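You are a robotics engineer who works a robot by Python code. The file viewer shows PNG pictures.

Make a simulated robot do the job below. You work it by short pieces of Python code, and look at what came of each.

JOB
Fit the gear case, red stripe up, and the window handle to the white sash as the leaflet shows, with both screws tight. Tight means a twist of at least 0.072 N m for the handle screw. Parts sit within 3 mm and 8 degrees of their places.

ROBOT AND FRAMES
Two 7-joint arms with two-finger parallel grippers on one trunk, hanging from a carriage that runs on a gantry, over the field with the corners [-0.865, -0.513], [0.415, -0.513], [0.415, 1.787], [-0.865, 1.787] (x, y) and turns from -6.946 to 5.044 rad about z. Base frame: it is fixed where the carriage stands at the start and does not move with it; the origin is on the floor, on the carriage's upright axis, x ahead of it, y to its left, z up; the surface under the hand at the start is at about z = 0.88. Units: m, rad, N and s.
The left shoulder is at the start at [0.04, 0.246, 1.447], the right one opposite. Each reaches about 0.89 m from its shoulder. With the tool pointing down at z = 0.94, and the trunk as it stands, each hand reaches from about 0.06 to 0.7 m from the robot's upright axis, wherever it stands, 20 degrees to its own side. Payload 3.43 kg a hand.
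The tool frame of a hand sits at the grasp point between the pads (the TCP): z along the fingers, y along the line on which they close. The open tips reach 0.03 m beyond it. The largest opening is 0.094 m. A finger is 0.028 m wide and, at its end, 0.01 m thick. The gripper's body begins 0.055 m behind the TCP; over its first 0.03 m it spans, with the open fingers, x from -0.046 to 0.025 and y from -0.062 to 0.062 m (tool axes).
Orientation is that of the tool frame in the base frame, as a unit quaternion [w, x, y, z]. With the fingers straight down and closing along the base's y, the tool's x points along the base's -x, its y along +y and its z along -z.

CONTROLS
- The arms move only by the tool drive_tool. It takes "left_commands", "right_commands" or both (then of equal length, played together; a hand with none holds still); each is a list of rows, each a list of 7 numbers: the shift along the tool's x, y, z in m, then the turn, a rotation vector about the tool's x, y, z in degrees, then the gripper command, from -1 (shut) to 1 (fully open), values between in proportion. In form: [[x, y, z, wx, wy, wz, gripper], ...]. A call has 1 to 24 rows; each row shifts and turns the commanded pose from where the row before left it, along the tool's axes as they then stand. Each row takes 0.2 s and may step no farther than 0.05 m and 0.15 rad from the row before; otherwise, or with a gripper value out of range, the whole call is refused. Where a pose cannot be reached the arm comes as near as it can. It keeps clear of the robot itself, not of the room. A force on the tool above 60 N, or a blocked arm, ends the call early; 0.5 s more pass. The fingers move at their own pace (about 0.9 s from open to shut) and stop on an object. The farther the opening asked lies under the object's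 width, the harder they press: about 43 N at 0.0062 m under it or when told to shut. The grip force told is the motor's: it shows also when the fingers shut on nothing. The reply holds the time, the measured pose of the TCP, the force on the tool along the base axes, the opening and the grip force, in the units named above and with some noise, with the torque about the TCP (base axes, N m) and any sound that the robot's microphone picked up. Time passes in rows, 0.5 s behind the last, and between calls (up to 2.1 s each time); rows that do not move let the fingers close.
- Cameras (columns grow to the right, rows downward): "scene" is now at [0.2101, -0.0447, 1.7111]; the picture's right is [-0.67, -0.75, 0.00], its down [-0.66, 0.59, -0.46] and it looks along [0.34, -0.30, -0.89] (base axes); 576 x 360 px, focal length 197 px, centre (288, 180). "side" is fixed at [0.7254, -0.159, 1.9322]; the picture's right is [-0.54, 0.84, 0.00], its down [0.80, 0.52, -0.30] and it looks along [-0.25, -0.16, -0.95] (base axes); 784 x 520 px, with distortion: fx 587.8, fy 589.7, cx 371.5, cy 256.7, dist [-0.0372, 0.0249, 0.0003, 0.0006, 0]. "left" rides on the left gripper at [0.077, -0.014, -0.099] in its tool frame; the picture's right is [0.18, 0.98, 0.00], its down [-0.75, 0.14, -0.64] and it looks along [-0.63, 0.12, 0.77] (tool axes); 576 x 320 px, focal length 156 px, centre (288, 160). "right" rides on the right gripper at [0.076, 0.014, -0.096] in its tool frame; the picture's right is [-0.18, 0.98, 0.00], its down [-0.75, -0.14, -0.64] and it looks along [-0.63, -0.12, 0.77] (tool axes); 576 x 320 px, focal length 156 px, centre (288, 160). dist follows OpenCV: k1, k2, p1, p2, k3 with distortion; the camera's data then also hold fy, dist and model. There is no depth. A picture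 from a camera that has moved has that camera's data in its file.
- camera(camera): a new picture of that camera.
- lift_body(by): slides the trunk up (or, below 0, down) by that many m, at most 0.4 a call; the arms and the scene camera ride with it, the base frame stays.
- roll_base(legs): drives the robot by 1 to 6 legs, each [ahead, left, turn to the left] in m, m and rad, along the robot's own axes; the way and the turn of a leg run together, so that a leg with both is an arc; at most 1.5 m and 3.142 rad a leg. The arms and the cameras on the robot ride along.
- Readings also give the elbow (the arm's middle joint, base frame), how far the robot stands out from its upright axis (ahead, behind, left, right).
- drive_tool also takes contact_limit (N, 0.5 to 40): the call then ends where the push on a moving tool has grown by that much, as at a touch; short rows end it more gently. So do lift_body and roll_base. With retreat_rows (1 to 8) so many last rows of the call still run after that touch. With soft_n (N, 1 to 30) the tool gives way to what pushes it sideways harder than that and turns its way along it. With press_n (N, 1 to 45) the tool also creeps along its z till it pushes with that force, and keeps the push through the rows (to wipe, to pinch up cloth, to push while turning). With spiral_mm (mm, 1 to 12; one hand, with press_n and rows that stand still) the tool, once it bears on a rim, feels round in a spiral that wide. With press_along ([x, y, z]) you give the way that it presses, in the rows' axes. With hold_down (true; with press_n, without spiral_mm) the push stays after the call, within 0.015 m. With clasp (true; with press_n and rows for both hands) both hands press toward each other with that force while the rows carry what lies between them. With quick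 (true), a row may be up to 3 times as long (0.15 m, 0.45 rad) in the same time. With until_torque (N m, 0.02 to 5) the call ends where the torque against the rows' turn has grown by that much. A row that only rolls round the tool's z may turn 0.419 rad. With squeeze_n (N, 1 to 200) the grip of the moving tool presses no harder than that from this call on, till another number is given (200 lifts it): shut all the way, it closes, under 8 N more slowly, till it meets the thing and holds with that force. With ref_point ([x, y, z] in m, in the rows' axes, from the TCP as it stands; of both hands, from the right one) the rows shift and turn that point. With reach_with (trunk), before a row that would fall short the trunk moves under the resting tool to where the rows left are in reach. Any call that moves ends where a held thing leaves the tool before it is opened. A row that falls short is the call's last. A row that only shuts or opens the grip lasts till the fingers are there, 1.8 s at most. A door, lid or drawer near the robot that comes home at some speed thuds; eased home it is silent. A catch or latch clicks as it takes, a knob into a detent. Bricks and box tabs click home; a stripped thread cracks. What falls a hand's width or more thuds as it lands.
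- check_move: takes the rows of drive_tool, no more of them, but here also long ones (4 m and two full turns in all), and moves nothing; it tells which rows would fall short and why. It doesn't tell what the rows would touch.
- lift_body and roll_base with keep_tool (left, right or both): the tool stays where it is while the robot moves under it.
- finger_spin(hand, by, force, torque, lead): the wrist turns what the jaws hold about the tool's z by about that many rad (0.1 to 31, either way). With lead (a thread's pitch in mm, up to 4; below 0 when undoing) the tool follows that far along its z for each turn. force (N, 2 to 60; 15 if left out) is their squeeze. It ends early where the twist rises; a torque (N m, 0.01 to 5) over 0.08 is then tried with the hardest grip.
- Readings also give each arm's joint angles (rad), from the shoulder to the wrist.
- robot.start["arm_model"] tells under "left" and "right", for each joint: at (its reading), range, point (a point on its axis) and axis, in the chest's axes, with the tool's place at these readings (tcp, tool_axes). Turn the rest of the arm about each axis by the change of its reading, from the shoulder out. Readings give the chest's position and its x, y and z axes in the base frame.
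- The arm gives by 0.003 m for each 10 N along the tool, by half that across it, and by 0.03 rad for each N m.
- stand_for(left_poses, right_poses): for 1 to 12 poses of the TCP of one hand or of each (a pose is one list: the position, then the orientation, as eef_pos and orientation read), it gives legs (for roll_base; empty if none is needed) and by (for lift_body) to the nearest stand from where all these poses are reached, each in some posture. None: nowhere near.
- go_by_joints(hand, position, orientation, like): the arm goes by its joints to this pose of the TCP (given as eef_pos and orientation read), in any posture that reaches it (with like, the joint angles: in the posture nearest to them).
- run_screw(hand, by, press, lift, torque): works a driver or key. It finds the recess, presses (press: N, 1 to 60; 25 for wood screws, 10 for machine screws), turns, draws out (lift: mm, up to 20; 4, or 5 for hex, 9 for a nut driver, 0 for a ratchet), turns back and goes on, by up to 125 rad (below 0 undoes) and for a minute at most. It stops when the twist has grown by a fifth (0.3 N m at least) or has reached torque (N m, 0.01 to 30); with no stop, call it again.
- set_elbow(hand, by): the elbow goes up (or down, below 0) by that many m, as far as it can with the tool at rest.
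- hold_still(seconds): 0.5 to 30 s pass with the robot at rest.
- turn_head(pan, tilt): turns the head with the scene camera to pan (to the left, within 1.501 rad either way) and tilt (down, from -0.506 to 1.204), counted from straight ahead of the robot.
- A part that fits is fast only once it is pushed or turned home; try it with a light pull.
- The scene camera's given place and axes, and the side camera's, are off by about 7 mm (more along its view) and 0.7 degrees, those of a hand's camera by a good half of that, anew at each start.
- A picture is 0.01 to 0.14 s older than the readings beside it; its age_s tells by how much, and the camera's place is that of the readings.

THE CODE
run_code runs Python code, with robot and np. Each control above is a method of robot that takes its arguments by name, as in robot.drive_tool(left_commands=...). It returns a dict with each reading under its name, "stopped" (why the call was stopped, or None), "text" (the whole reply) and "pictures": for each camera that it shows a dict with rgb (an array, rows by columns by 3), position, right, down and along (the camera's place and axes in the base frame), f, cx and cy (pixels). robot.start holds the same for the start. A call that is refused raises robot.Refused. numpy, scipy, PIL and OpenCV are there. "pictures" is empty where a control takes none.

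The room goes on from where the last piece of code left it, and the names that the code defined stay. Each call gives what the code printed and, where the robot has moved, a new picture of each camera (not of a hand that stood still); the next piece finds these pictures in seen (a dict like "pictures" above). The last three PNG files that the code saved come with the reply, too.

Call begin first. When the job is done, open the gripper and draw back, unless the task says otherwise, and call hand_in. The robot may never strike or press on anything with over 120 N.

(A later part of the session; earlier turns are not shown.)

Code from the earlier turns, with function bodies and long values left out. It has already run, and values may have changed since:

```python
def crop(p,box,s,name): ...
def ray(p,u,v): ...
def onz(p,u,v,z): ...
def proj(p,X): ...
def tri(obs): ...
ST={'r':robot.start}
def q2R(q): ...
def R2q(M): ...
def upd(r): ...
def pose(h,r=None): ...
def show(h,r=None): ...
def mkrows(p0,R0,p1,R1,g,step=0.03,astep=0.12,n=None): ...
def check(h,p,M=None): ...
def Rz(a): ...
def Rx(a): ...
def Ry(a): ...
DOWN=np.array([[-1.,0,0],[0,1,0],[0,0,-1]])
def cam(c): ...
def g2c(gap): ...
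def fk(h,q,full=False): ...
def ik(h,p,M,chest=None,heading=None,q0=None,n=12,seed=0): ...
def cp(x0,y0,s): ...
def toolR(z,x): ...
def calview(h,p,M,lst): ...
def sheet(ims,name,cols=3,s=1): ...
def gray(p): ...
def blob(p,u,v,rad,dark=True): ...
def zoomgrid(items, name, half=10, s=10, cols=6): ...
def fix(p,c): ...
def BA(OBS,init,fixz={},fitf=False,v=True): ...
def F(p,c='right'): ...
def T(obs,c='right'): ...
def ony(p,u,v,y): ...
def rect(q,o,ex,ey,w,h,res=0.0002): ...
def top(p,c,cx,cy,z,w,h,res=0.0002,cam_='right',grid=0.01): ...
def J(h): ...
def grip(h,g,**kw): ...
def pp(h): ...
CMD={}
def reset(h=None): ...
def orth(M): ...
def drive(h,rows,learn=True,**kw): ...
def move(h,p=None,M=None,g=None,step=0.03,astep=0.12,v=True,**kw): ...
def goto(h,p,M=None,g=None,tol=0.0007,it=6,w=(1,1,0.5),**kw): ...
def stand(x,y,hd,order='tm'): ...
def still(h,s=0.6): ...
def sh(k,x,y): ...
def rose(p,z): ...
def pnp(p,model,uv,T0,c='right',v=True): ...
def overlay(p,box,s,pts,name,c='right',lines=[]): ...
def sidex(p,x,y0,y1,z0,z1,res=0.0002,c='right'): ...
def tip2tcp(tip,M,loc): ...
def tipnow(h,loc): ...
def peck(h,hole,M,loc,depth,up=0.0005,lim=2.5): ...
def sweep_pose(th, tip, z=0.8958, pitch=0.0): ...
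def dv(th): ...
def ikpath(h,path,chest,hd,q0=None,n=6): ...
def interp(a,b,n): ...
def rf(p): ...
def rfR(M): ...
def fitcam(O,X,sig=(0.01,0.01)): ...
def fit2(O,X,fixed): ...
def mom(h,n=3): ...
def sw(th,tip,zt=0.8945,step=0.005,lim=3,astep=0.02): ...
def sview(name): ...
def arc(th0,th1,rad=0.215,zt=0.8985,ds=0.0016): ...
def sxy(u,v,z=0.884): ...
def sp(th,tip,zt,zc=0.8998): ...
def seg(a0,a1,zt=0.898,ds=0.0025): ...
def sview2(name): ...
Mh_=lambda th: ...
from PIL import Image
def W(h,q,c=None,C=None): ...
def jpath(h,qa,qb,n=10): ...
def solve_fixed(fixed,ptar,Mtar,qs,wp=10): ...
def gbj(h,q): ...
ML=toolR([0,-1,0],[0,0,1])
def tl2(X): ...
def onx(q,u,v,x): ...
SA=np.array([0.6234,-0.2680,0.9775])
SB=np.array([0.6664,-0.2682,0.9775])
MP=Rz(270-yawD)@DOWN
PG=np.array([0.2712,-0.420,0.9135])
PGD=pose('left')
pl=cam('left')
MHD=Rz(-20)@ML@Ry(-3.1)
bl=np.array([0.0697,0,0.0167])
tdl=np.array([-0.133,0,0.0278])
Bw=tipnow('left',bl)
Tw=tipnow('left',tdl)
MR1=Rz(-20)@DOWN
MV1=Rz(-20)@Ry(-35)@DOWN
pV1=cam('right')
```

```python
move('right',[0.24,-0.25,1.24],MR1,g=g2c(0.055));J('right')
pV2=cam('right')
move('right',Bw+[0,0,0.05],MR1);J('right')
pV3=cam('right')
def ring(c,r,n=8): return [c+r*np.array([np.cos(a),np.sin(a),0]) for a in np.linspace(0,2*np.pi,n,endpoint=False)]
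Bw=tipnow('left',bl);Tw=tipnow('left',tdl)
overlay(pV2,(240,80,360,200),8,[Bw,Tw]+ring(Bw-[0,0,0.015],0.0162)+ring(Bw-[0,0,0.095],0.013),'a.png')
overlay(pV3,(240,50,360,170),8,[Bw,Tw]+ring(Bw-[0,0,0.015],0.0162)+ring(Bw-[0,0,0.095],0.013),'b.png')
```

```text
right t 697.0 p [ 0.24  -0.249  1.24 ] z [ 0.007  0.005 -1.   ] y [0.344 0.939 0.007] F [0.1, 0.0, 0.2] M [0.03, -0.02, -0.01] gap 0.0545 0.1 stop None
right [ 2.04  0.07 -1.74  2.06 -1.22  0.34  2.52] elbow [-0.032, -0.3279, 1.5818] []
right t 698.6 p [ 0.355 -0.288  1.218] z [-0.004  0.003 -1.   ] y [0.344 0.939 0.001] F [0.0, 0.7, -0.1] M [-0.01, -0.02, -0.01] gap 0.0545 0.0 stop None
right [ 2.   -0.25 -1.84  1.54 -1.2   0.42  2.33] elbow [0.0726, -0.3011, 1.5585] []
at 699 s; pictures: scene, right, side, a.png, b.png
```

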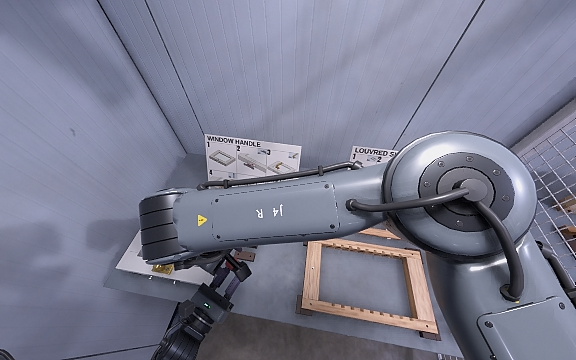

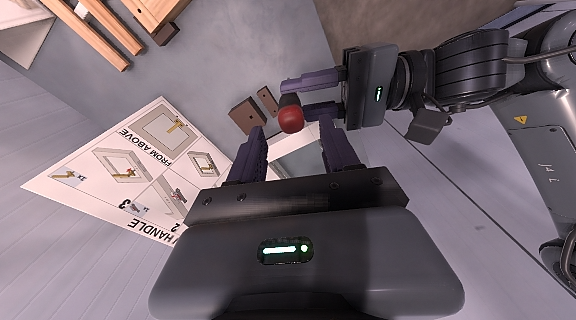

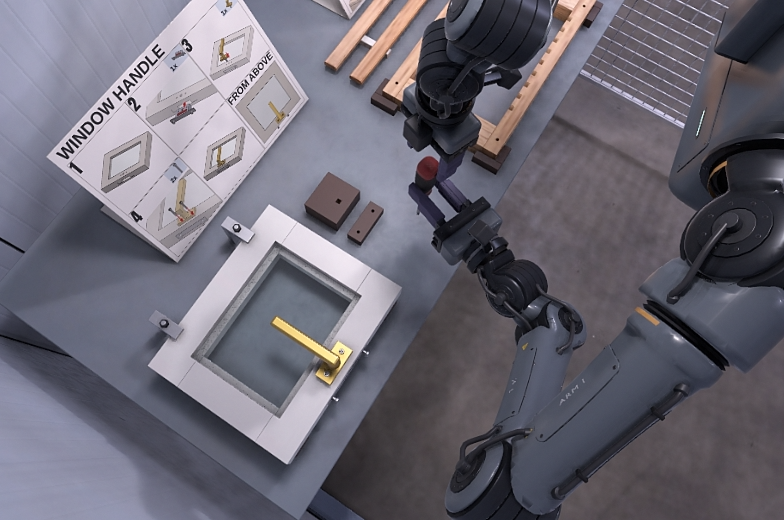

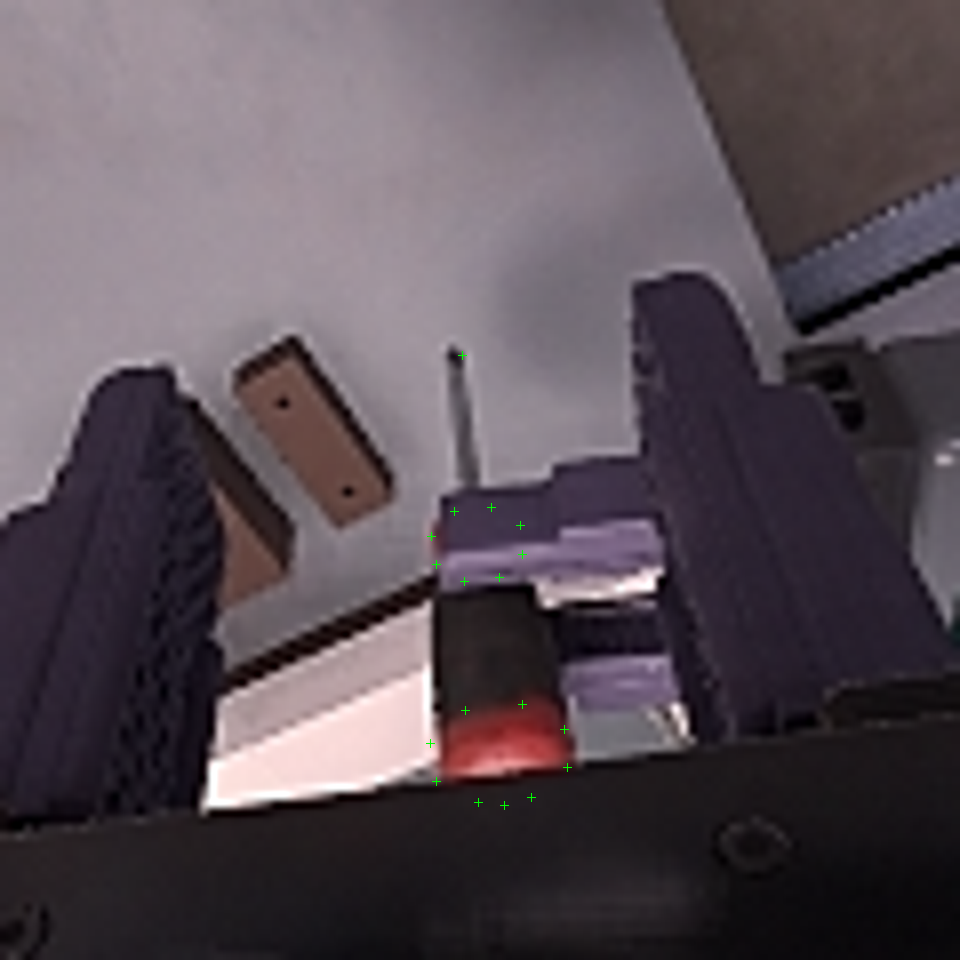

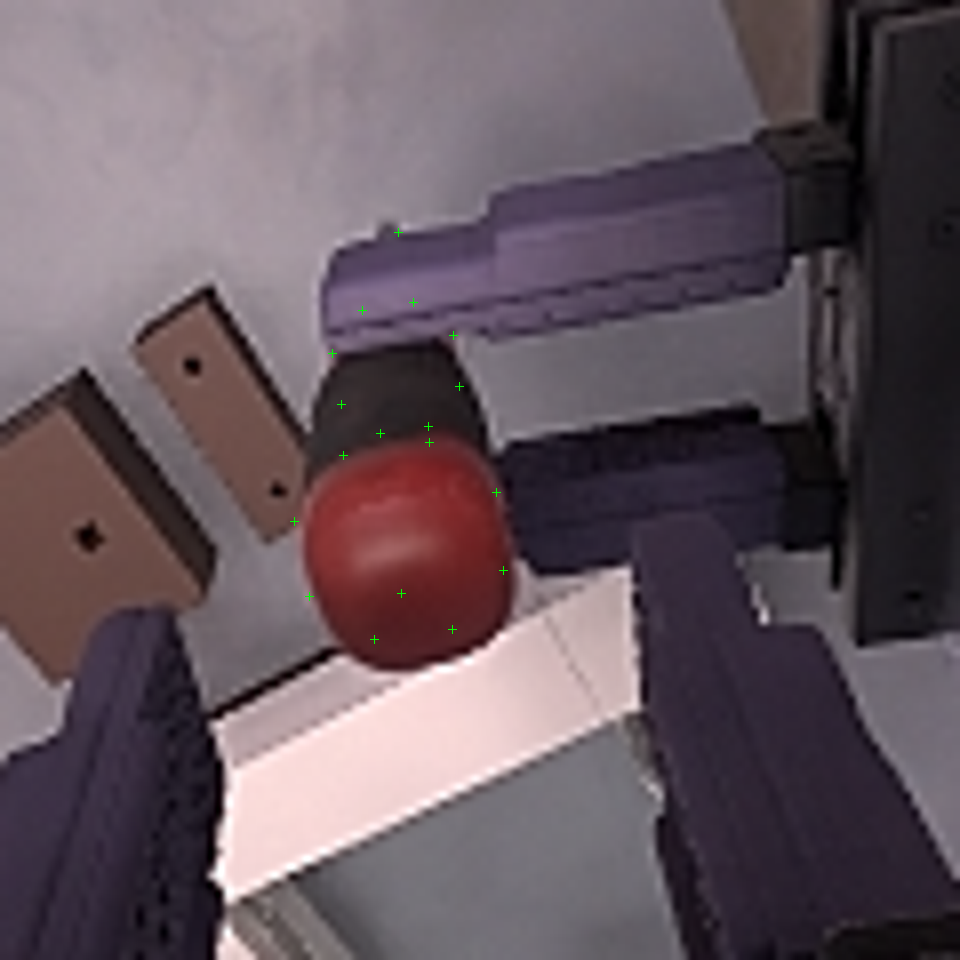

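```python
pl=cam('left')
tL,MLn=pose('left')
pts=[tL+MLn@np.array([x_,s*r_,0.0167+(0.0697-x_)*0.0547]) for x_,r_ in [(0.058,0.016),(0.02,0.016),(-0.025,0.013),(-0.06,0.003)] for s in (-1,0,1)]
overlay(pl,(240,40,360,200),7,pts,'a.png',c='left')
X,res=T([(pV1,150+581/4,394/4),(pV2,240+454/8,80+347/8),(pV3,240+387/8,50+222/8)]);print(X.round(4).tolist(),res,(MLn.T@(X-tL)).round(4).tolist(),Tw)
```

```text
[0.3498, -0.2895, 0.964] [0.0005, 0.0001, 0.0004] [-0.134, 0.003, 0.03] [ 0.353 -0.289  0.965]
at 699 s; pictures: a.png
```

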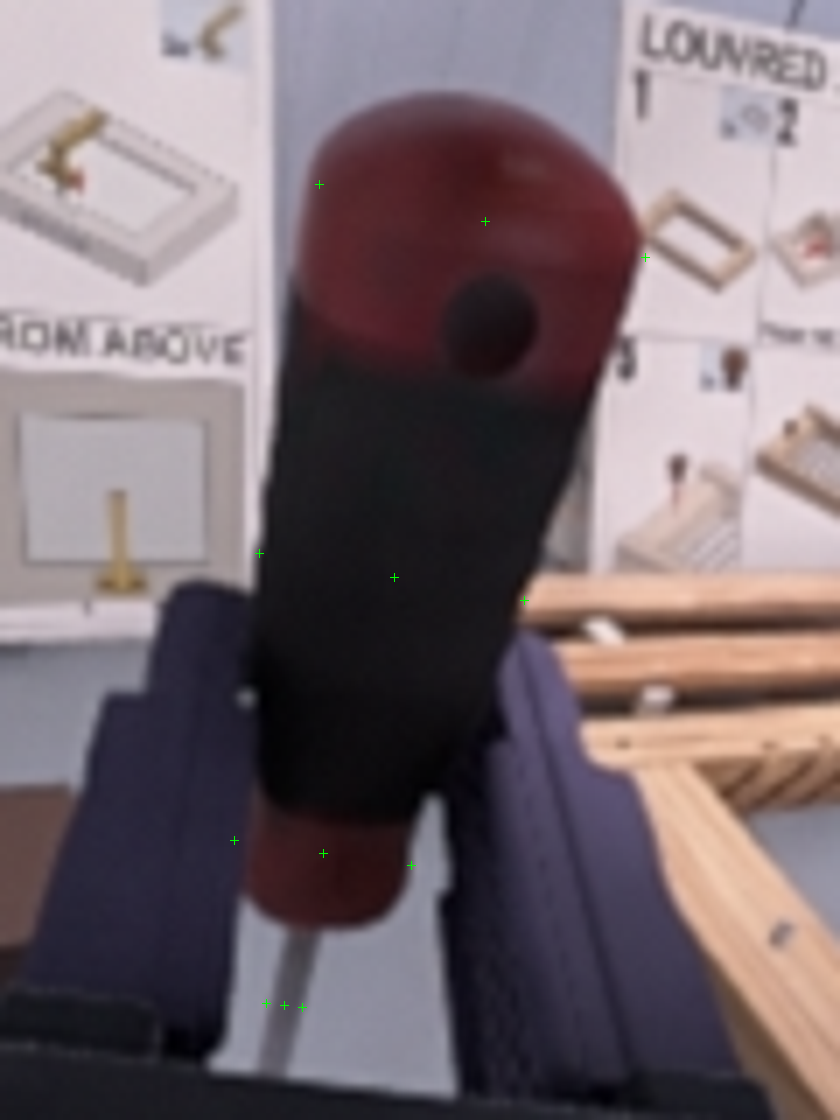

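```python
bl=np.array([0.0697,-0.0010,0.0155]);tdl=np.array([-0.134,0.0028,0.030])
Bw=tipnow('left',bl);Tw=tipnow('left',tdl);a_=(Tw-Bw)/np.linalg.norm(Tw-Bw);print(Bw,Tw,a_)
MRD=toolR(a_,MR1[:,0]-a_*(a_@MR1[:,0]));print(MRD)
move('right',Bw-a_*0.035,MRD,step=0.01)
goto('right',Bw+a_*0.021,MRD,step=0.005,contact_limit=3,tol=0.0007,w=(1,1,0.5))
pV4=cam('right');crop(pV4,(240,70,360,190),8,'a.png')
pl=cam('left');crop(pl,(220,0,400,200),5,'b.png')
```

```text
[ 0.355 -0.289  1.168] [ 0.35  -0.29   0.964] [-0.022 -0.002 -1.   ]
[[-0.939  0.342 -0.022]
 [ 0.342  0.94  -0.002]
 [ 0.02  -0.009 -1.   ]]
right t 699.5 p [ 0.355 -0.289  1.203] z [-0.02   0.002 -1.   ] y [ 0.344  0.939 -0.005] F [-0.4, 0.6, 0.3] M [0.0, 0.02, 0.0] gap 0.0545 0.0 stop None
right t 705.2 p [ 0.354 -0.29   1.148] z [-0.02 -0.   -1.  ] y [ 0.344  0.939 -0.007] F [-0.7, 0.7, -0.4] M [-0.02, -0.01, 0.0] gap 0.0545 0.0 stop None
at 705 s; pictures: scene, right, side, a.png, b.png
```

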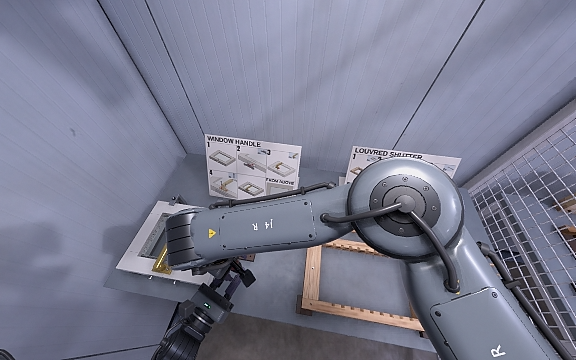

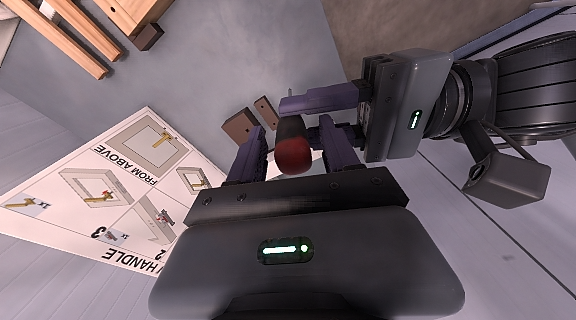

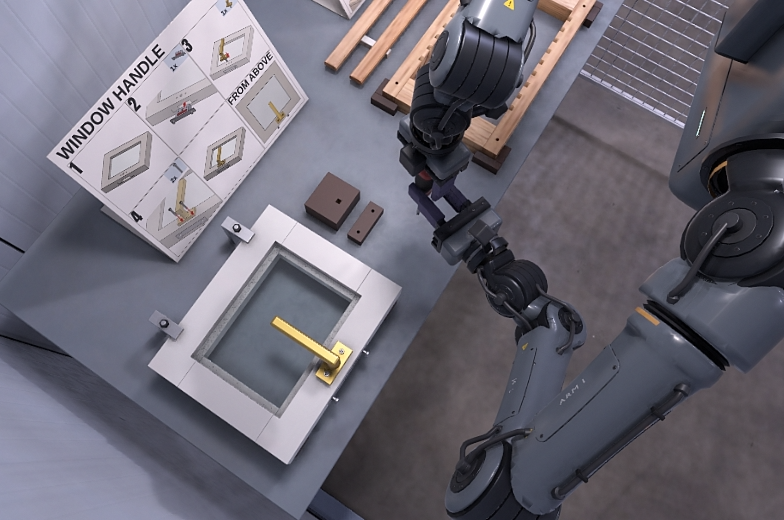

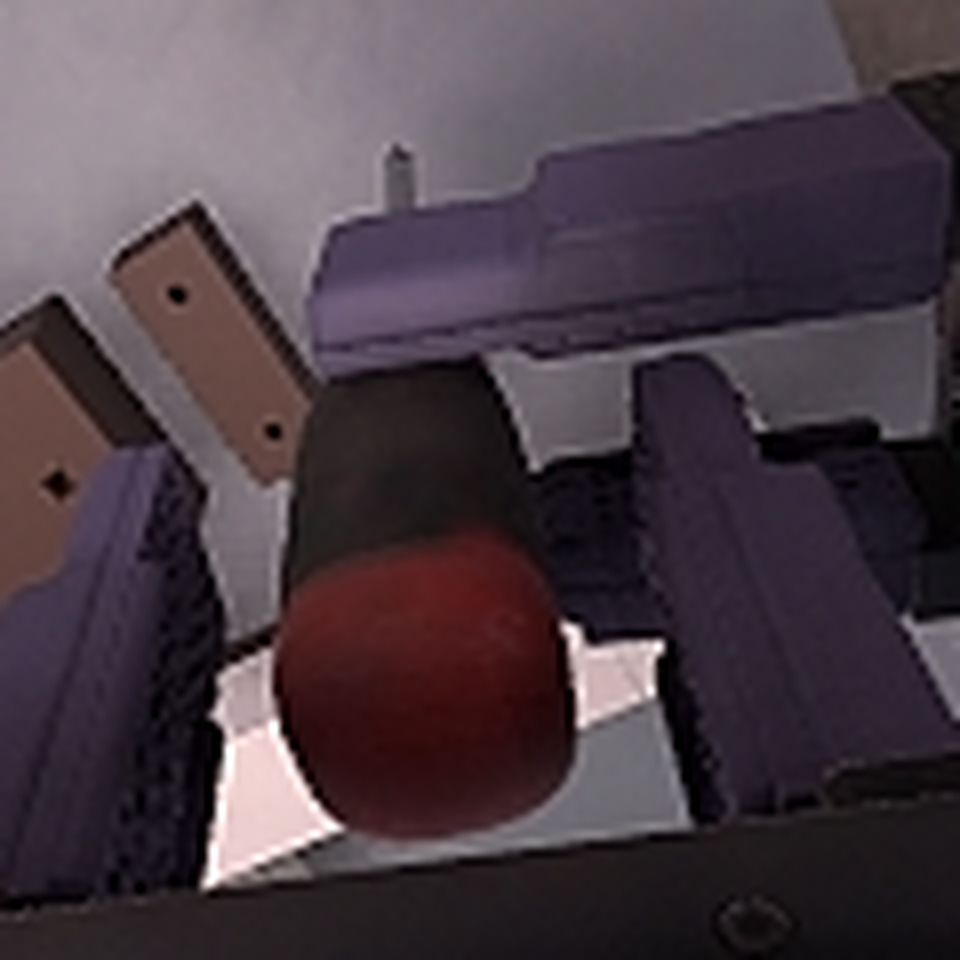

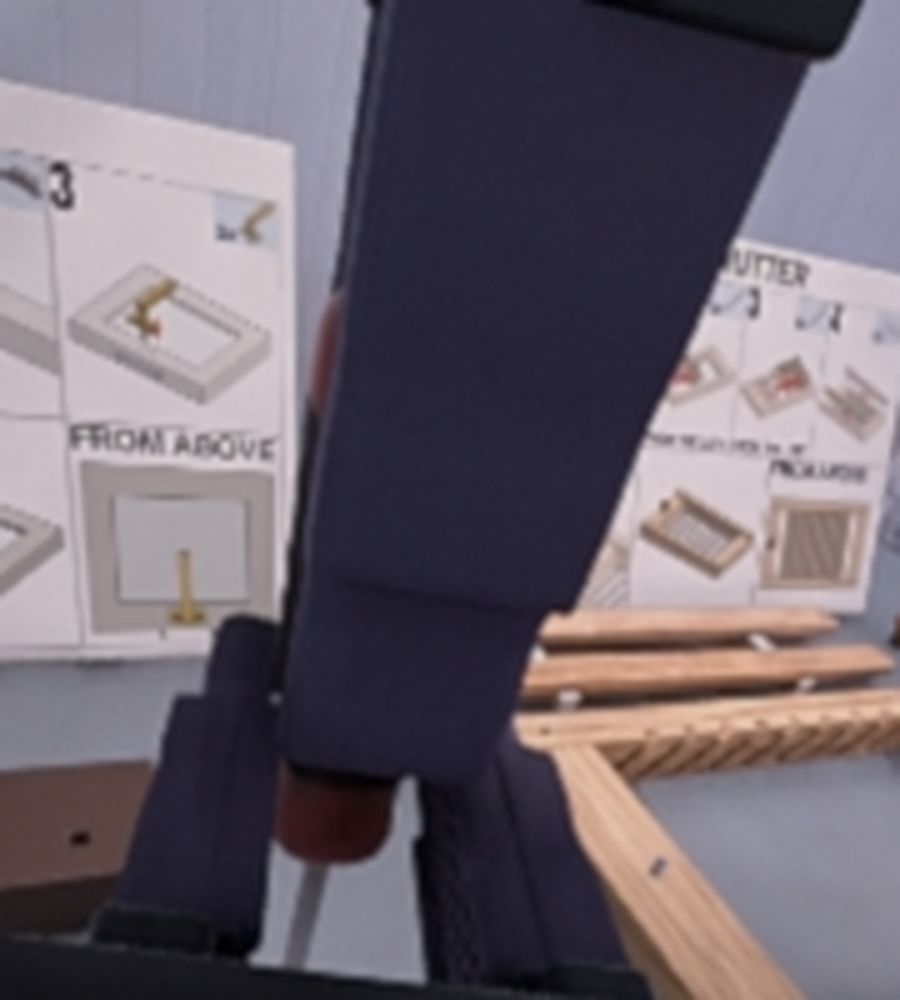

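```python
grip('right',-1,squeeze_n=200);still('right');show('left')
HO=(pose('left'),pose('right'))
if ST['r']['right_finger_gap']>0.027 and ST['r']['right_finger_force']>35:
    grip('left',g2c(0.06));still('right')
    pc,Mc,_=CMD['left']
    move('left',pc-Mc[:,2]*0.06,step=0.015)
    move('left',pc-Mc[:,2]*0.06+[0,0,-0.09],step=0.02);J('left')
pV5=cam('right');t,M=pose('right')
overlay(pV5,(240,70,360,190),8,[t+M@np.array([0,0,z]) for z in (-0.021,0.081,0.184)],'a.png')
plT1=cam('left');overlay(plT1,(200,0,400,200),5,[t+M@np.array([0,0,z]) for z in (0.081,0.13,0.184)],'b.png',c='left')
```

```text
right t 706.2 p [ 0.354 -0.289  1.148] z [-0.018  0.001 -1.   ] y [ 0.343  0.939 -0.005] F [-0.7, 0.3, 0.0] M [0.0, -0.01, 0.06] gap 0.0293 42.9 stop None
right t 706.8 p [ 0.354 -0.29   1.148] z [-0.018  0.001 -1.   ] y [ 0.343  0.939 -0.005] F [-0.2, 0.7, -1.2] M [-0.02, 0.0, 0.0] gap 0.0293 43.0 stop None
left t 706.8 p [ 0.36 -0.27  1.1 ] z [-0.344 -0.937 -0.058] y [-0.939  0.345  0.002] F [-0.1, -0.4, -1.9] M [0.04, 0.02, -0.02] gap 0.0308 43.2 stop None
left t 707.8 p [ 0.36  -0.271  1.099] z [-0.342 -0.938 -0.055] y [-0.939  0.343 -0.   ] F [-1.1, 1.1, -0.5] M [-0.01, 0.03, -0.01] gap 0.0603 0.0 stop None
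right t 708.4 p [ 0.353 -0.289  1.147] z [-0.018 -0.001 -1.   ] y [ 0.343  0.939 -0.007] F [-0.9, -0.7, 0.5] M [0.02, 0.01, 0.0] gap 0.0293 43.0 stop None
left t 709.7 p [ 0.38  -0.212  1.103] z [-0.339 -0.939 -0.056] y [-0.94   0.34  -0.001] F [-0.3, -0.4, 0.1] M [0.0, 0.0, 0.01] gap 0.0603 0.0 stop None
left t 711.1 p [ 0.38  -0.214  1.013] z [-0.343 -0.938 -0.054] y [-0.939  0.344  0.   ] F [-0.1, 0.1, -0.2] M [0.0, -0.01, -0.02] gap 0.0603 0.0 stop None
left [ 0.3   0.99 -1.89  1.94  1.25  0.13 -2.51] elbow [0.6713, 0.0415, 1.2305] []
at 711 s; pictures: scene, right, left, side, a.png, b.png
```

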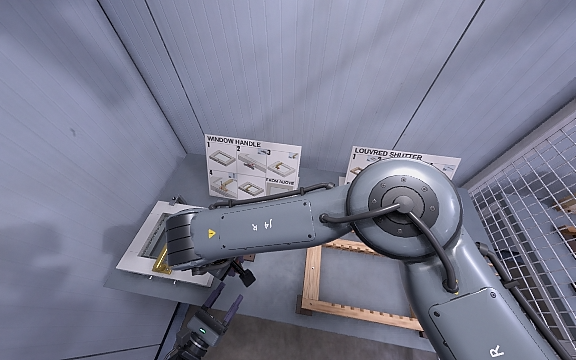

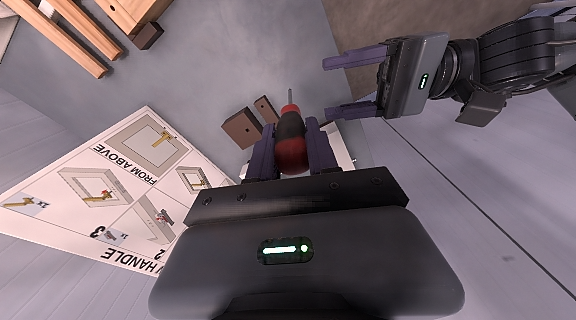

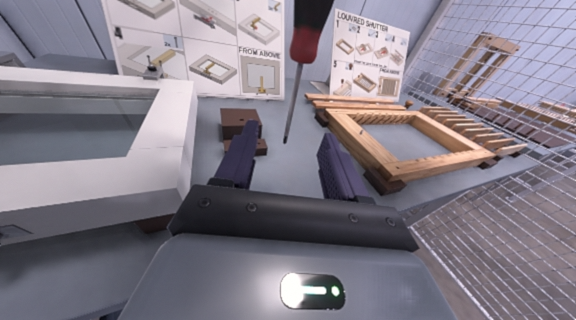

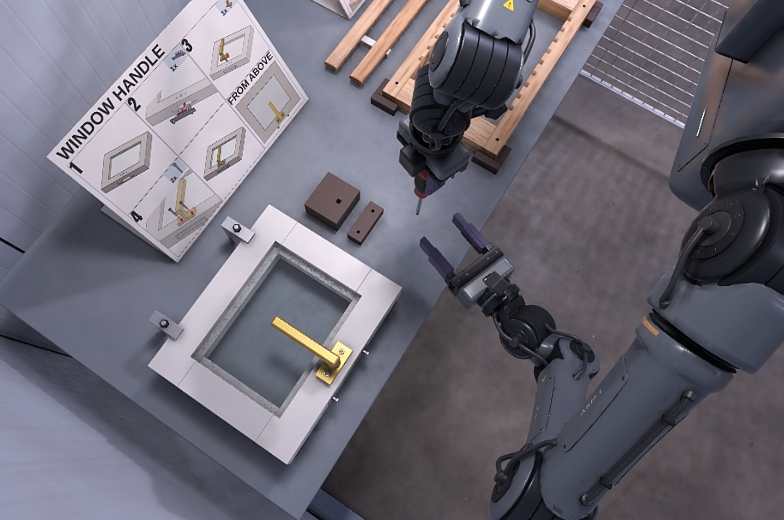

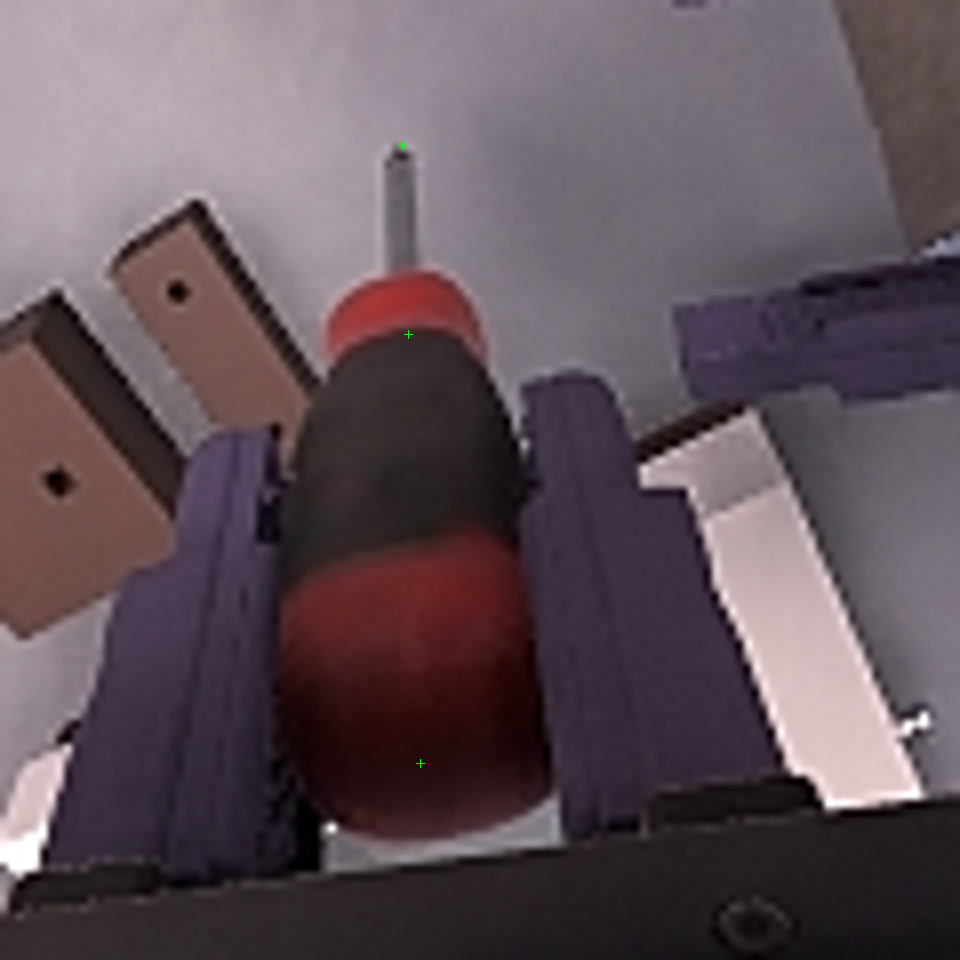

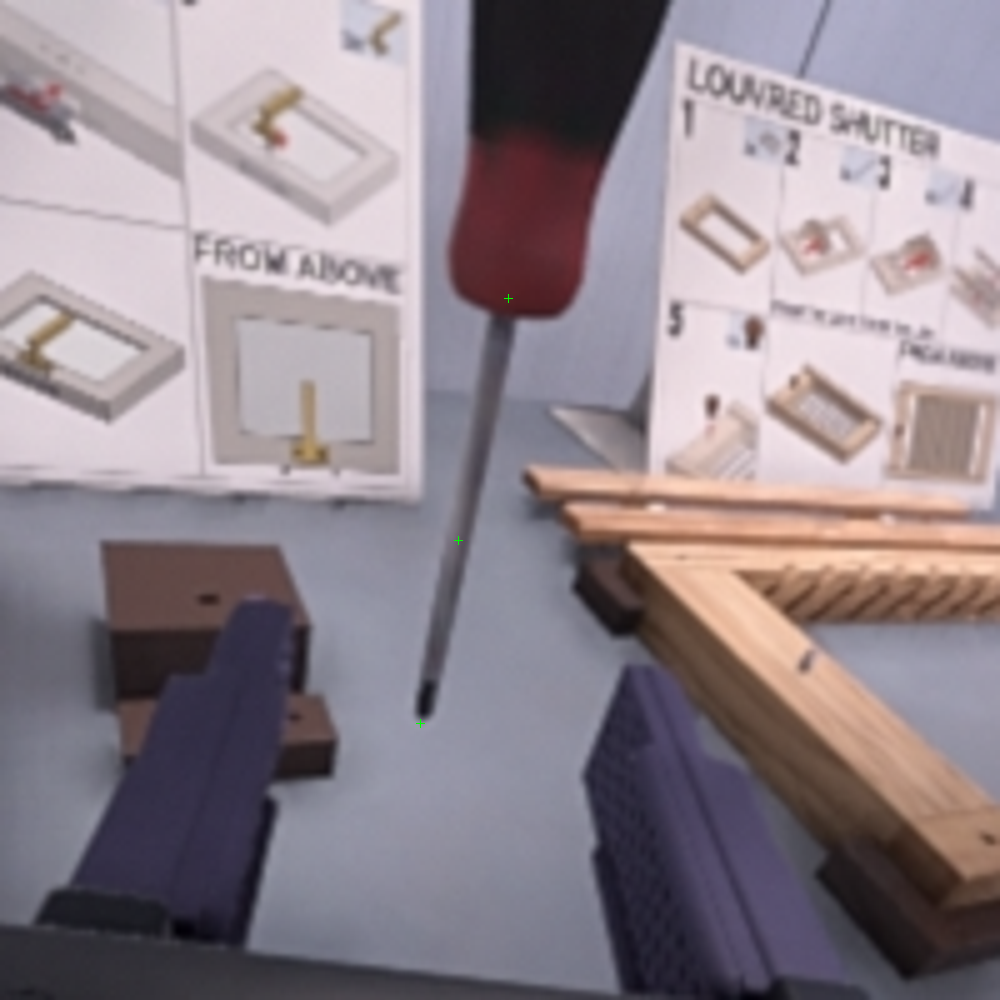

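```python
locD=np.array([0,0,0.183])
obs=[];ims=[]
p0=np.array([0.3505,-0.29,1.147])
for yw in (-20,70,160):
    move('right',p0,Rz(yw)@DOWN,astep=0.14);still('right',0.5)
    pl=cam('left');t,M=pose('right');obs.append((pl,t,M))
    overlay(pl,(270,120,305,155),14,[t+M@locD,t+M@(locD-[0,0,0.012])],'t.png',c='left');ims.append(np.array(Image.open('t.png').convert('RGB')))
sheet(ims,'a.png',cols=3);J('right')
```

```text
right t 711.7 p [ 0.351 -0.29   1.146] z [-0.002  0.002 -1.   ] y [0.341 0.94  0.002] F [0.0, -0.4, -0.1] M [0.01, -0.01, -0.01] gap 0.0289 42.4 stop None
right t 712.2 p [ 0.351 -0.29   1.146] z [-0.002  0.    -1.   ] y [ 0.339  0.941 -0.   ] F [0.0, 0.6, 1.2] M [0.01, 0.02, 0.02] gap 0.0289 43.1 stop None
right t 714.9 p [ 0.35  -0.29   1.146] z [-0.007 -0.    -1.   ] y [-0.94   0.341  0.007] F [-0.3, 0.0, -0.7] M [-0.05, -0.01, 0.02] gap 0.0289 43.3 stop None
right t 715.4 p [ 0.35  -0.29   1.146] z [-0.004 -0.001 -1.   ] y [-0.94   0.341  0.004] F [0.5, 0.6, 0.1] M [0.0, -0.02, 0.03] gap 0.0289 42.9 stop None
right t 718.2 p [ 0.349 -0.289  1.147] z [-0.003 -0.004 -1.   ] y [-0.341 -0.94   0.004] F [0.0, 0.2, 0.5] M [0.03, -0.01, 0.0] gap 0.0289 43.0 stop None
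right t 718.7 p [ 0.35  -0.289  1.147] z [-0.003 -0.004 -1.   ] y [-0.343 -0.939  0.004] F [-0.4, -0.7, 0.3] M [-0.02, 0.04, 0.01] gap 0.0289 43.2 stop None
right [ 1.99 -0.32 -2.06  1.57 -0.94  0.39 -0.72] elbow [0.0891, -0.2917, 1.5515] []
at 719 s; pictures: scene, right, side, t.png, a.png
```

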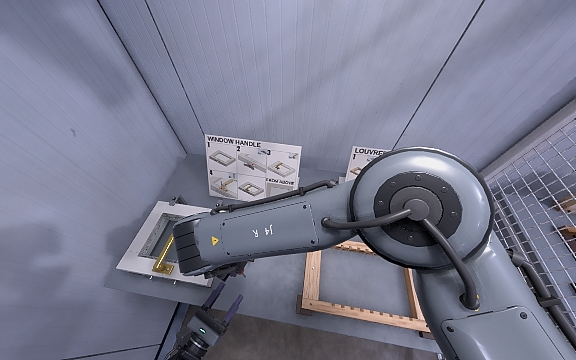

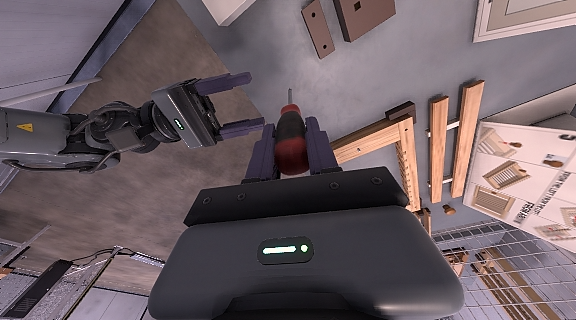

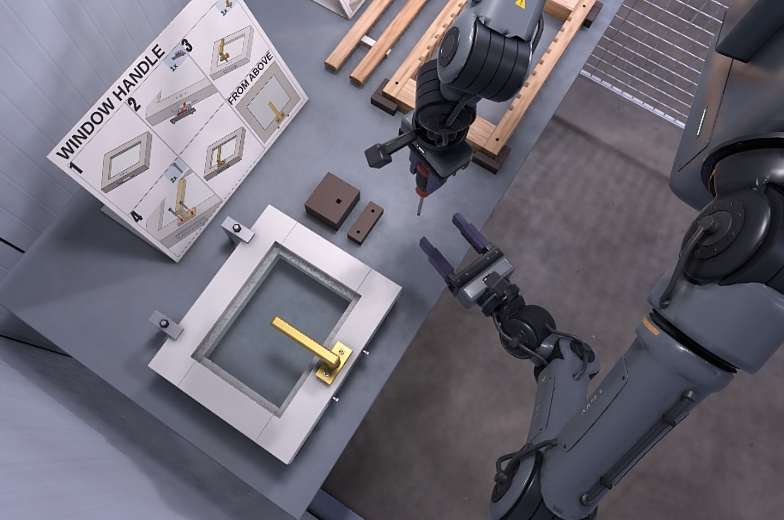

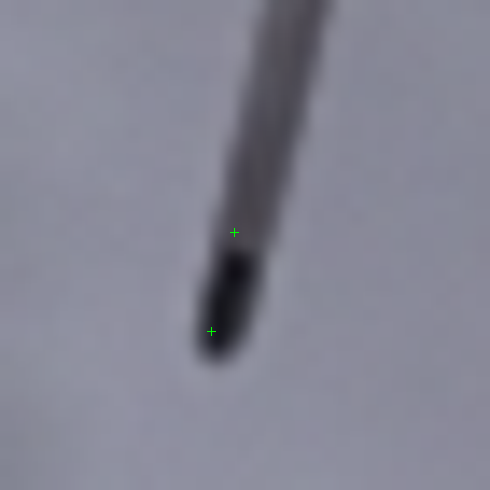

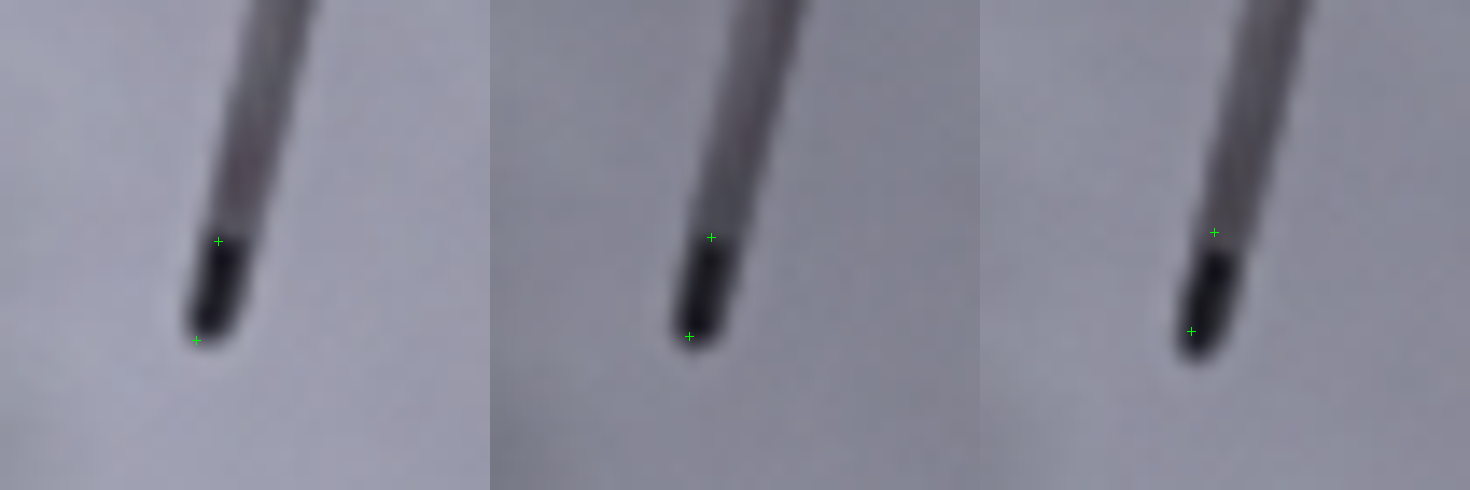

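```python
locD=np.array([0,-0.0006,0.184])
for cz in (1.50,1.55):
  for S_ in (SA,SB):
    print(cz,[(round(a,2),b.round(2).tolist(),c.round(2).tolist()) for a,b,c in ik('right',S_+[0,0,0.184],Rz(130)@DOWN,chest=[0.26,0.10,cz],heading=-30,q0=[1.8,0.3,-2,1.5,-1,0.2,0],n=1)])
  print([(round(a,2),b.round(2).tolist(),c.round(2).tolist()) for a,b,c in ik('left',[0.645,-0.205,0.995],ML,chest=[0.26,0.10,cz],heading=-30,q0=[0.83,0.35,-1.96,1.22,0.75,0.21,-2.02],n=1)])
move('left',[0.44,-0.20,1.03],Rz(-30)@ML);J('left')
move('right',[0.22,-0.33,1.20],Rz(110)@DOWN);J('right')
upd(robot.lift_body(by=0.07));reset()
stand(0.26,0.10,np.radians(-30));show('left');show('right')
move('right',tip2tcp(SA+[0,0,0.06],Rz(130)@DOWN,locD),Rz(130)@DOWN);J('right')
```

```text
1.5 [(np.float64(0.35), [1.77, 0.41, -2.09, 1.66, -1.12, 0.14, 0.01], [0.39, -0.39, 1.55])]
1.5 [(np.float64(0.35), [1.74, 0.3, -2.09, 1.47, -1.12, 0.21, -0.05], [0.42, -0.36, 1.54])]
[(np.float64(0.67), [0.59, 0.27, -1.68, 1.0, 0.6, 0.44, -2.19], [0.61, 0.25, 1.22])]
1.55 [(np.float64(0.35), [1.63, 0.41, -2.05, 1.58, -1.11, 0.05, -0.05], [0.4, -0.39, 1.55])]
1.55 [(np.float64(0.35), [1.61, 0.3, -2.05, 1.38, -1.12, 0.12, -0.12], [0.42, -0.36, 1.55])]
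[(np.float64(0.49), [0.5, 0.09, -1.57, 0.62, 0.59, 0.67, -2.19], [0.56, 0.21, 1.25])]
left t 719.9 p [ 0.441 -0.201  1.027] z [-0.496 -0.868 -0.003] y [-0.868  0.496  0.002] F [0.1, -0.3, -0.1] M [-0.01, 0.0, 0.04] gap 0.0603 0.1 stop None
left [ 0.36  1.19 -1.91  1.9   1.16  0.39 -2.32] elbow [0.7069, 0.0557, 1.2875] []
right t 722.0 p [ 0.22  -0.331  1.199] z [ 0.005 -0.006 -1.   ] y [-0.939 -0.344 -0.003] F [-0.4, 0.4, -1.0] M [0.0, 0.01, 0.02] gap 0.0289 42.9 stop None
right [ 2.01  0.13 -1.95  1.92 -1.13  0.3   0.01] elbow [-0.0528, -0.3371, 1.5688] []
stand [0.2605, 0.1013, -0.513] None [0.2583, 0.1008, 1.5031]
left t 727.2 p [0.638 0.169 1.097] z [ 0.373 -0.928 -0.002] y [-0.928 -0.373  0.002] F [0.2, -0.1, 0.2] M [0.02, 0.01, -0.03] gap 0.0603 0.0 stop None
right t 727.2 p [ 0.601 -0.085  1.27 ] z [ 0.004  0.001 -1.   ] y [-0.312 -0.95  -0.003] F [0.2, 0.4, -0.4] M [-0.02, 0.0, 0.02] gap 0.0289 42.8 stop None
right t 729.0 p [ 0.623 -0.267  1.219] z [ 0.002 -0.001 -1.   ] y [-0.767 -0.642 -0.001] F [-0.3, 0.2, -0.8] M [-0.01, -0.02, 0.02] gap 0.0289 42.8 stop None
right [ 1.93  0.43 -2.13  1.74 -1.12  0.26  0.06] elbow [0.382, -0.3851, 1.5967] []
at 729 s; pictures: scene, right, left, side
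```

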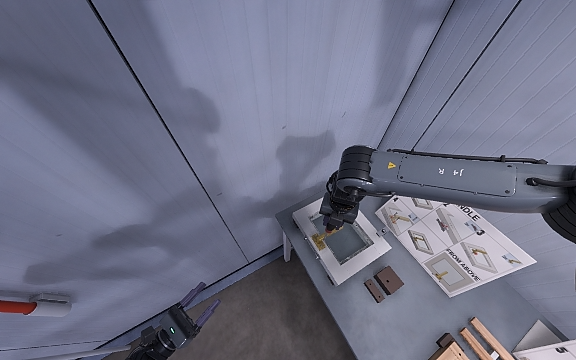

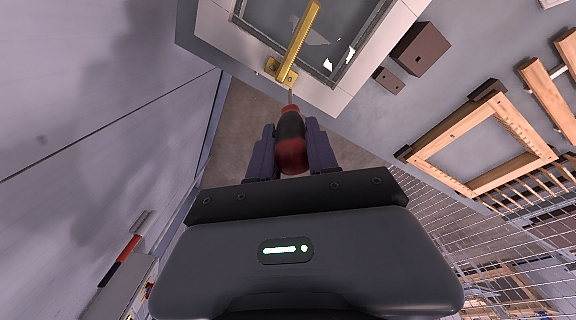

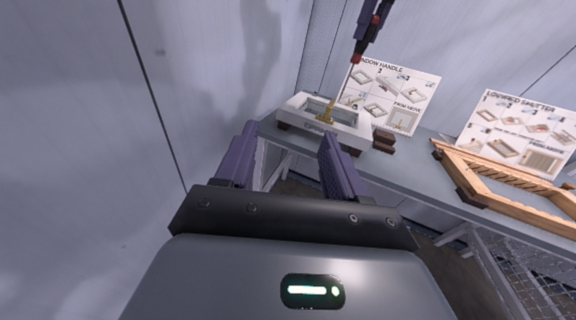

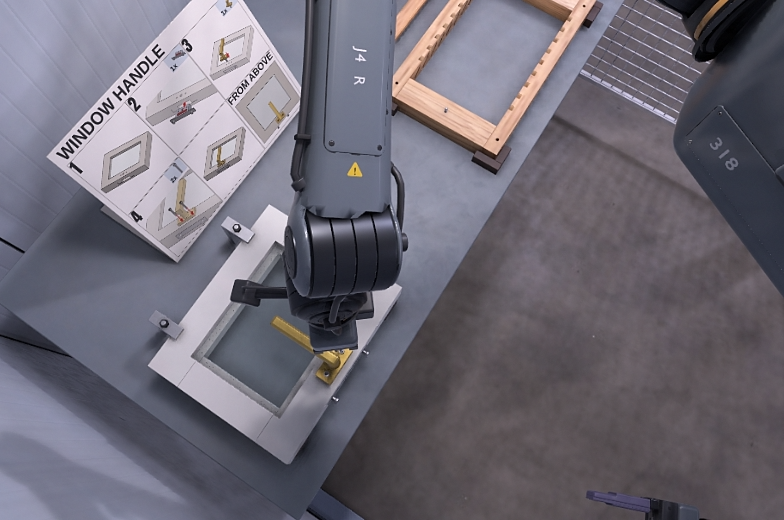

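```python
move('left',[0.645,-0.10,1.03],ML,g=1);J('left')
move('left',[0.645,-0.205,0.997],ML,contact_limit=4);J('left')
MA=Rz(30)@DOWN
move('right',tip2tcp(SA+[0,0,0.06],MA,locD),MA);J('right')
move('right',tip2tcp(SA+[0,0,0.02],MA,locD),MA,step=0.01,contact_limit=3)
goto('right',tip2tcp(SA+[0,0,0.006],MA,locD),MA,step=0.004,contact_limit=3);print(tipnow('right',locD).round(4).tolist())
pl=cam('left');overlay(pl,(255,105,325,165),15,[SA,SB,tipnow('right',locD)],'b.png',c='left')
pr=cam('right');overlay(pr,(270,70,310,110),22,[SA,tipnow('right',locD)],'a.png')
```

```text
left t 731.4 p [ 0.645 -0.1    1.031] z [-0.002 -1.     0.   ] y [-1.     0.002  0.006] F [-0.2, 0.8, 1.2] M [0.01, -0.05, -0.01] gap 0.0943 0.1 stop None
left [ 0.64  0.59 -1.81  1.4   0.69  0.38 -2.21] elbow [0.6443, 0.3525, 1.2563] []
left t 736.3 p [ 0.645 -0.205  0.996] z [-0.004 -1.    -0.002] y [-1.     0.004 -0.002] F [0.4, 0.1, -0.3] M [-0.01, -0.03, 0.03] gap 0.0943 0.0 stop None
left [ 0.61  0.25 -1.72  0.97  0.63  0.44 -2.16] elbow [0.6053, 0.2484, 1.2245] []
right t 739.7 p [ 0.625 -0.268  1.222] z [ 0.001 -0.002 -1.   ] y [-0.502  0.865 -0.002] F [-0.7, -1.1, -0.2] M [0.0, -0.02, 0.02] gap 0.0289 43.1 stop None
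right [ 1.81  0.47 -1.96  1.7  -1.27  0.18  1.75] elbow [0.3807, -0.3981, 1.5683] []
right t 741.8 p [ 0.623 -0.268  1.182] z [ 0.001 -0.004 -1.   ] y [-0.504  0.864 -0.004] F [0.8, -0.9, -0.3] M [0.01, 0.0, 0.0] gap 0.0289 43.4 stop None
right t 743.1 p [ 0.623 -0.268  1.167] z [ 0.001 -0.004 -1.   ] y [-0.504  0.864 -0.004] F [0.3, 0.4, -1.7] M [-0.02, 0.02, -0.01] gap 0.0289 43.1 stop None
[0.6237, -0.2693, 0.9834]
at 743 s; pictures: scene, right, left, side, b.png, a.png
```

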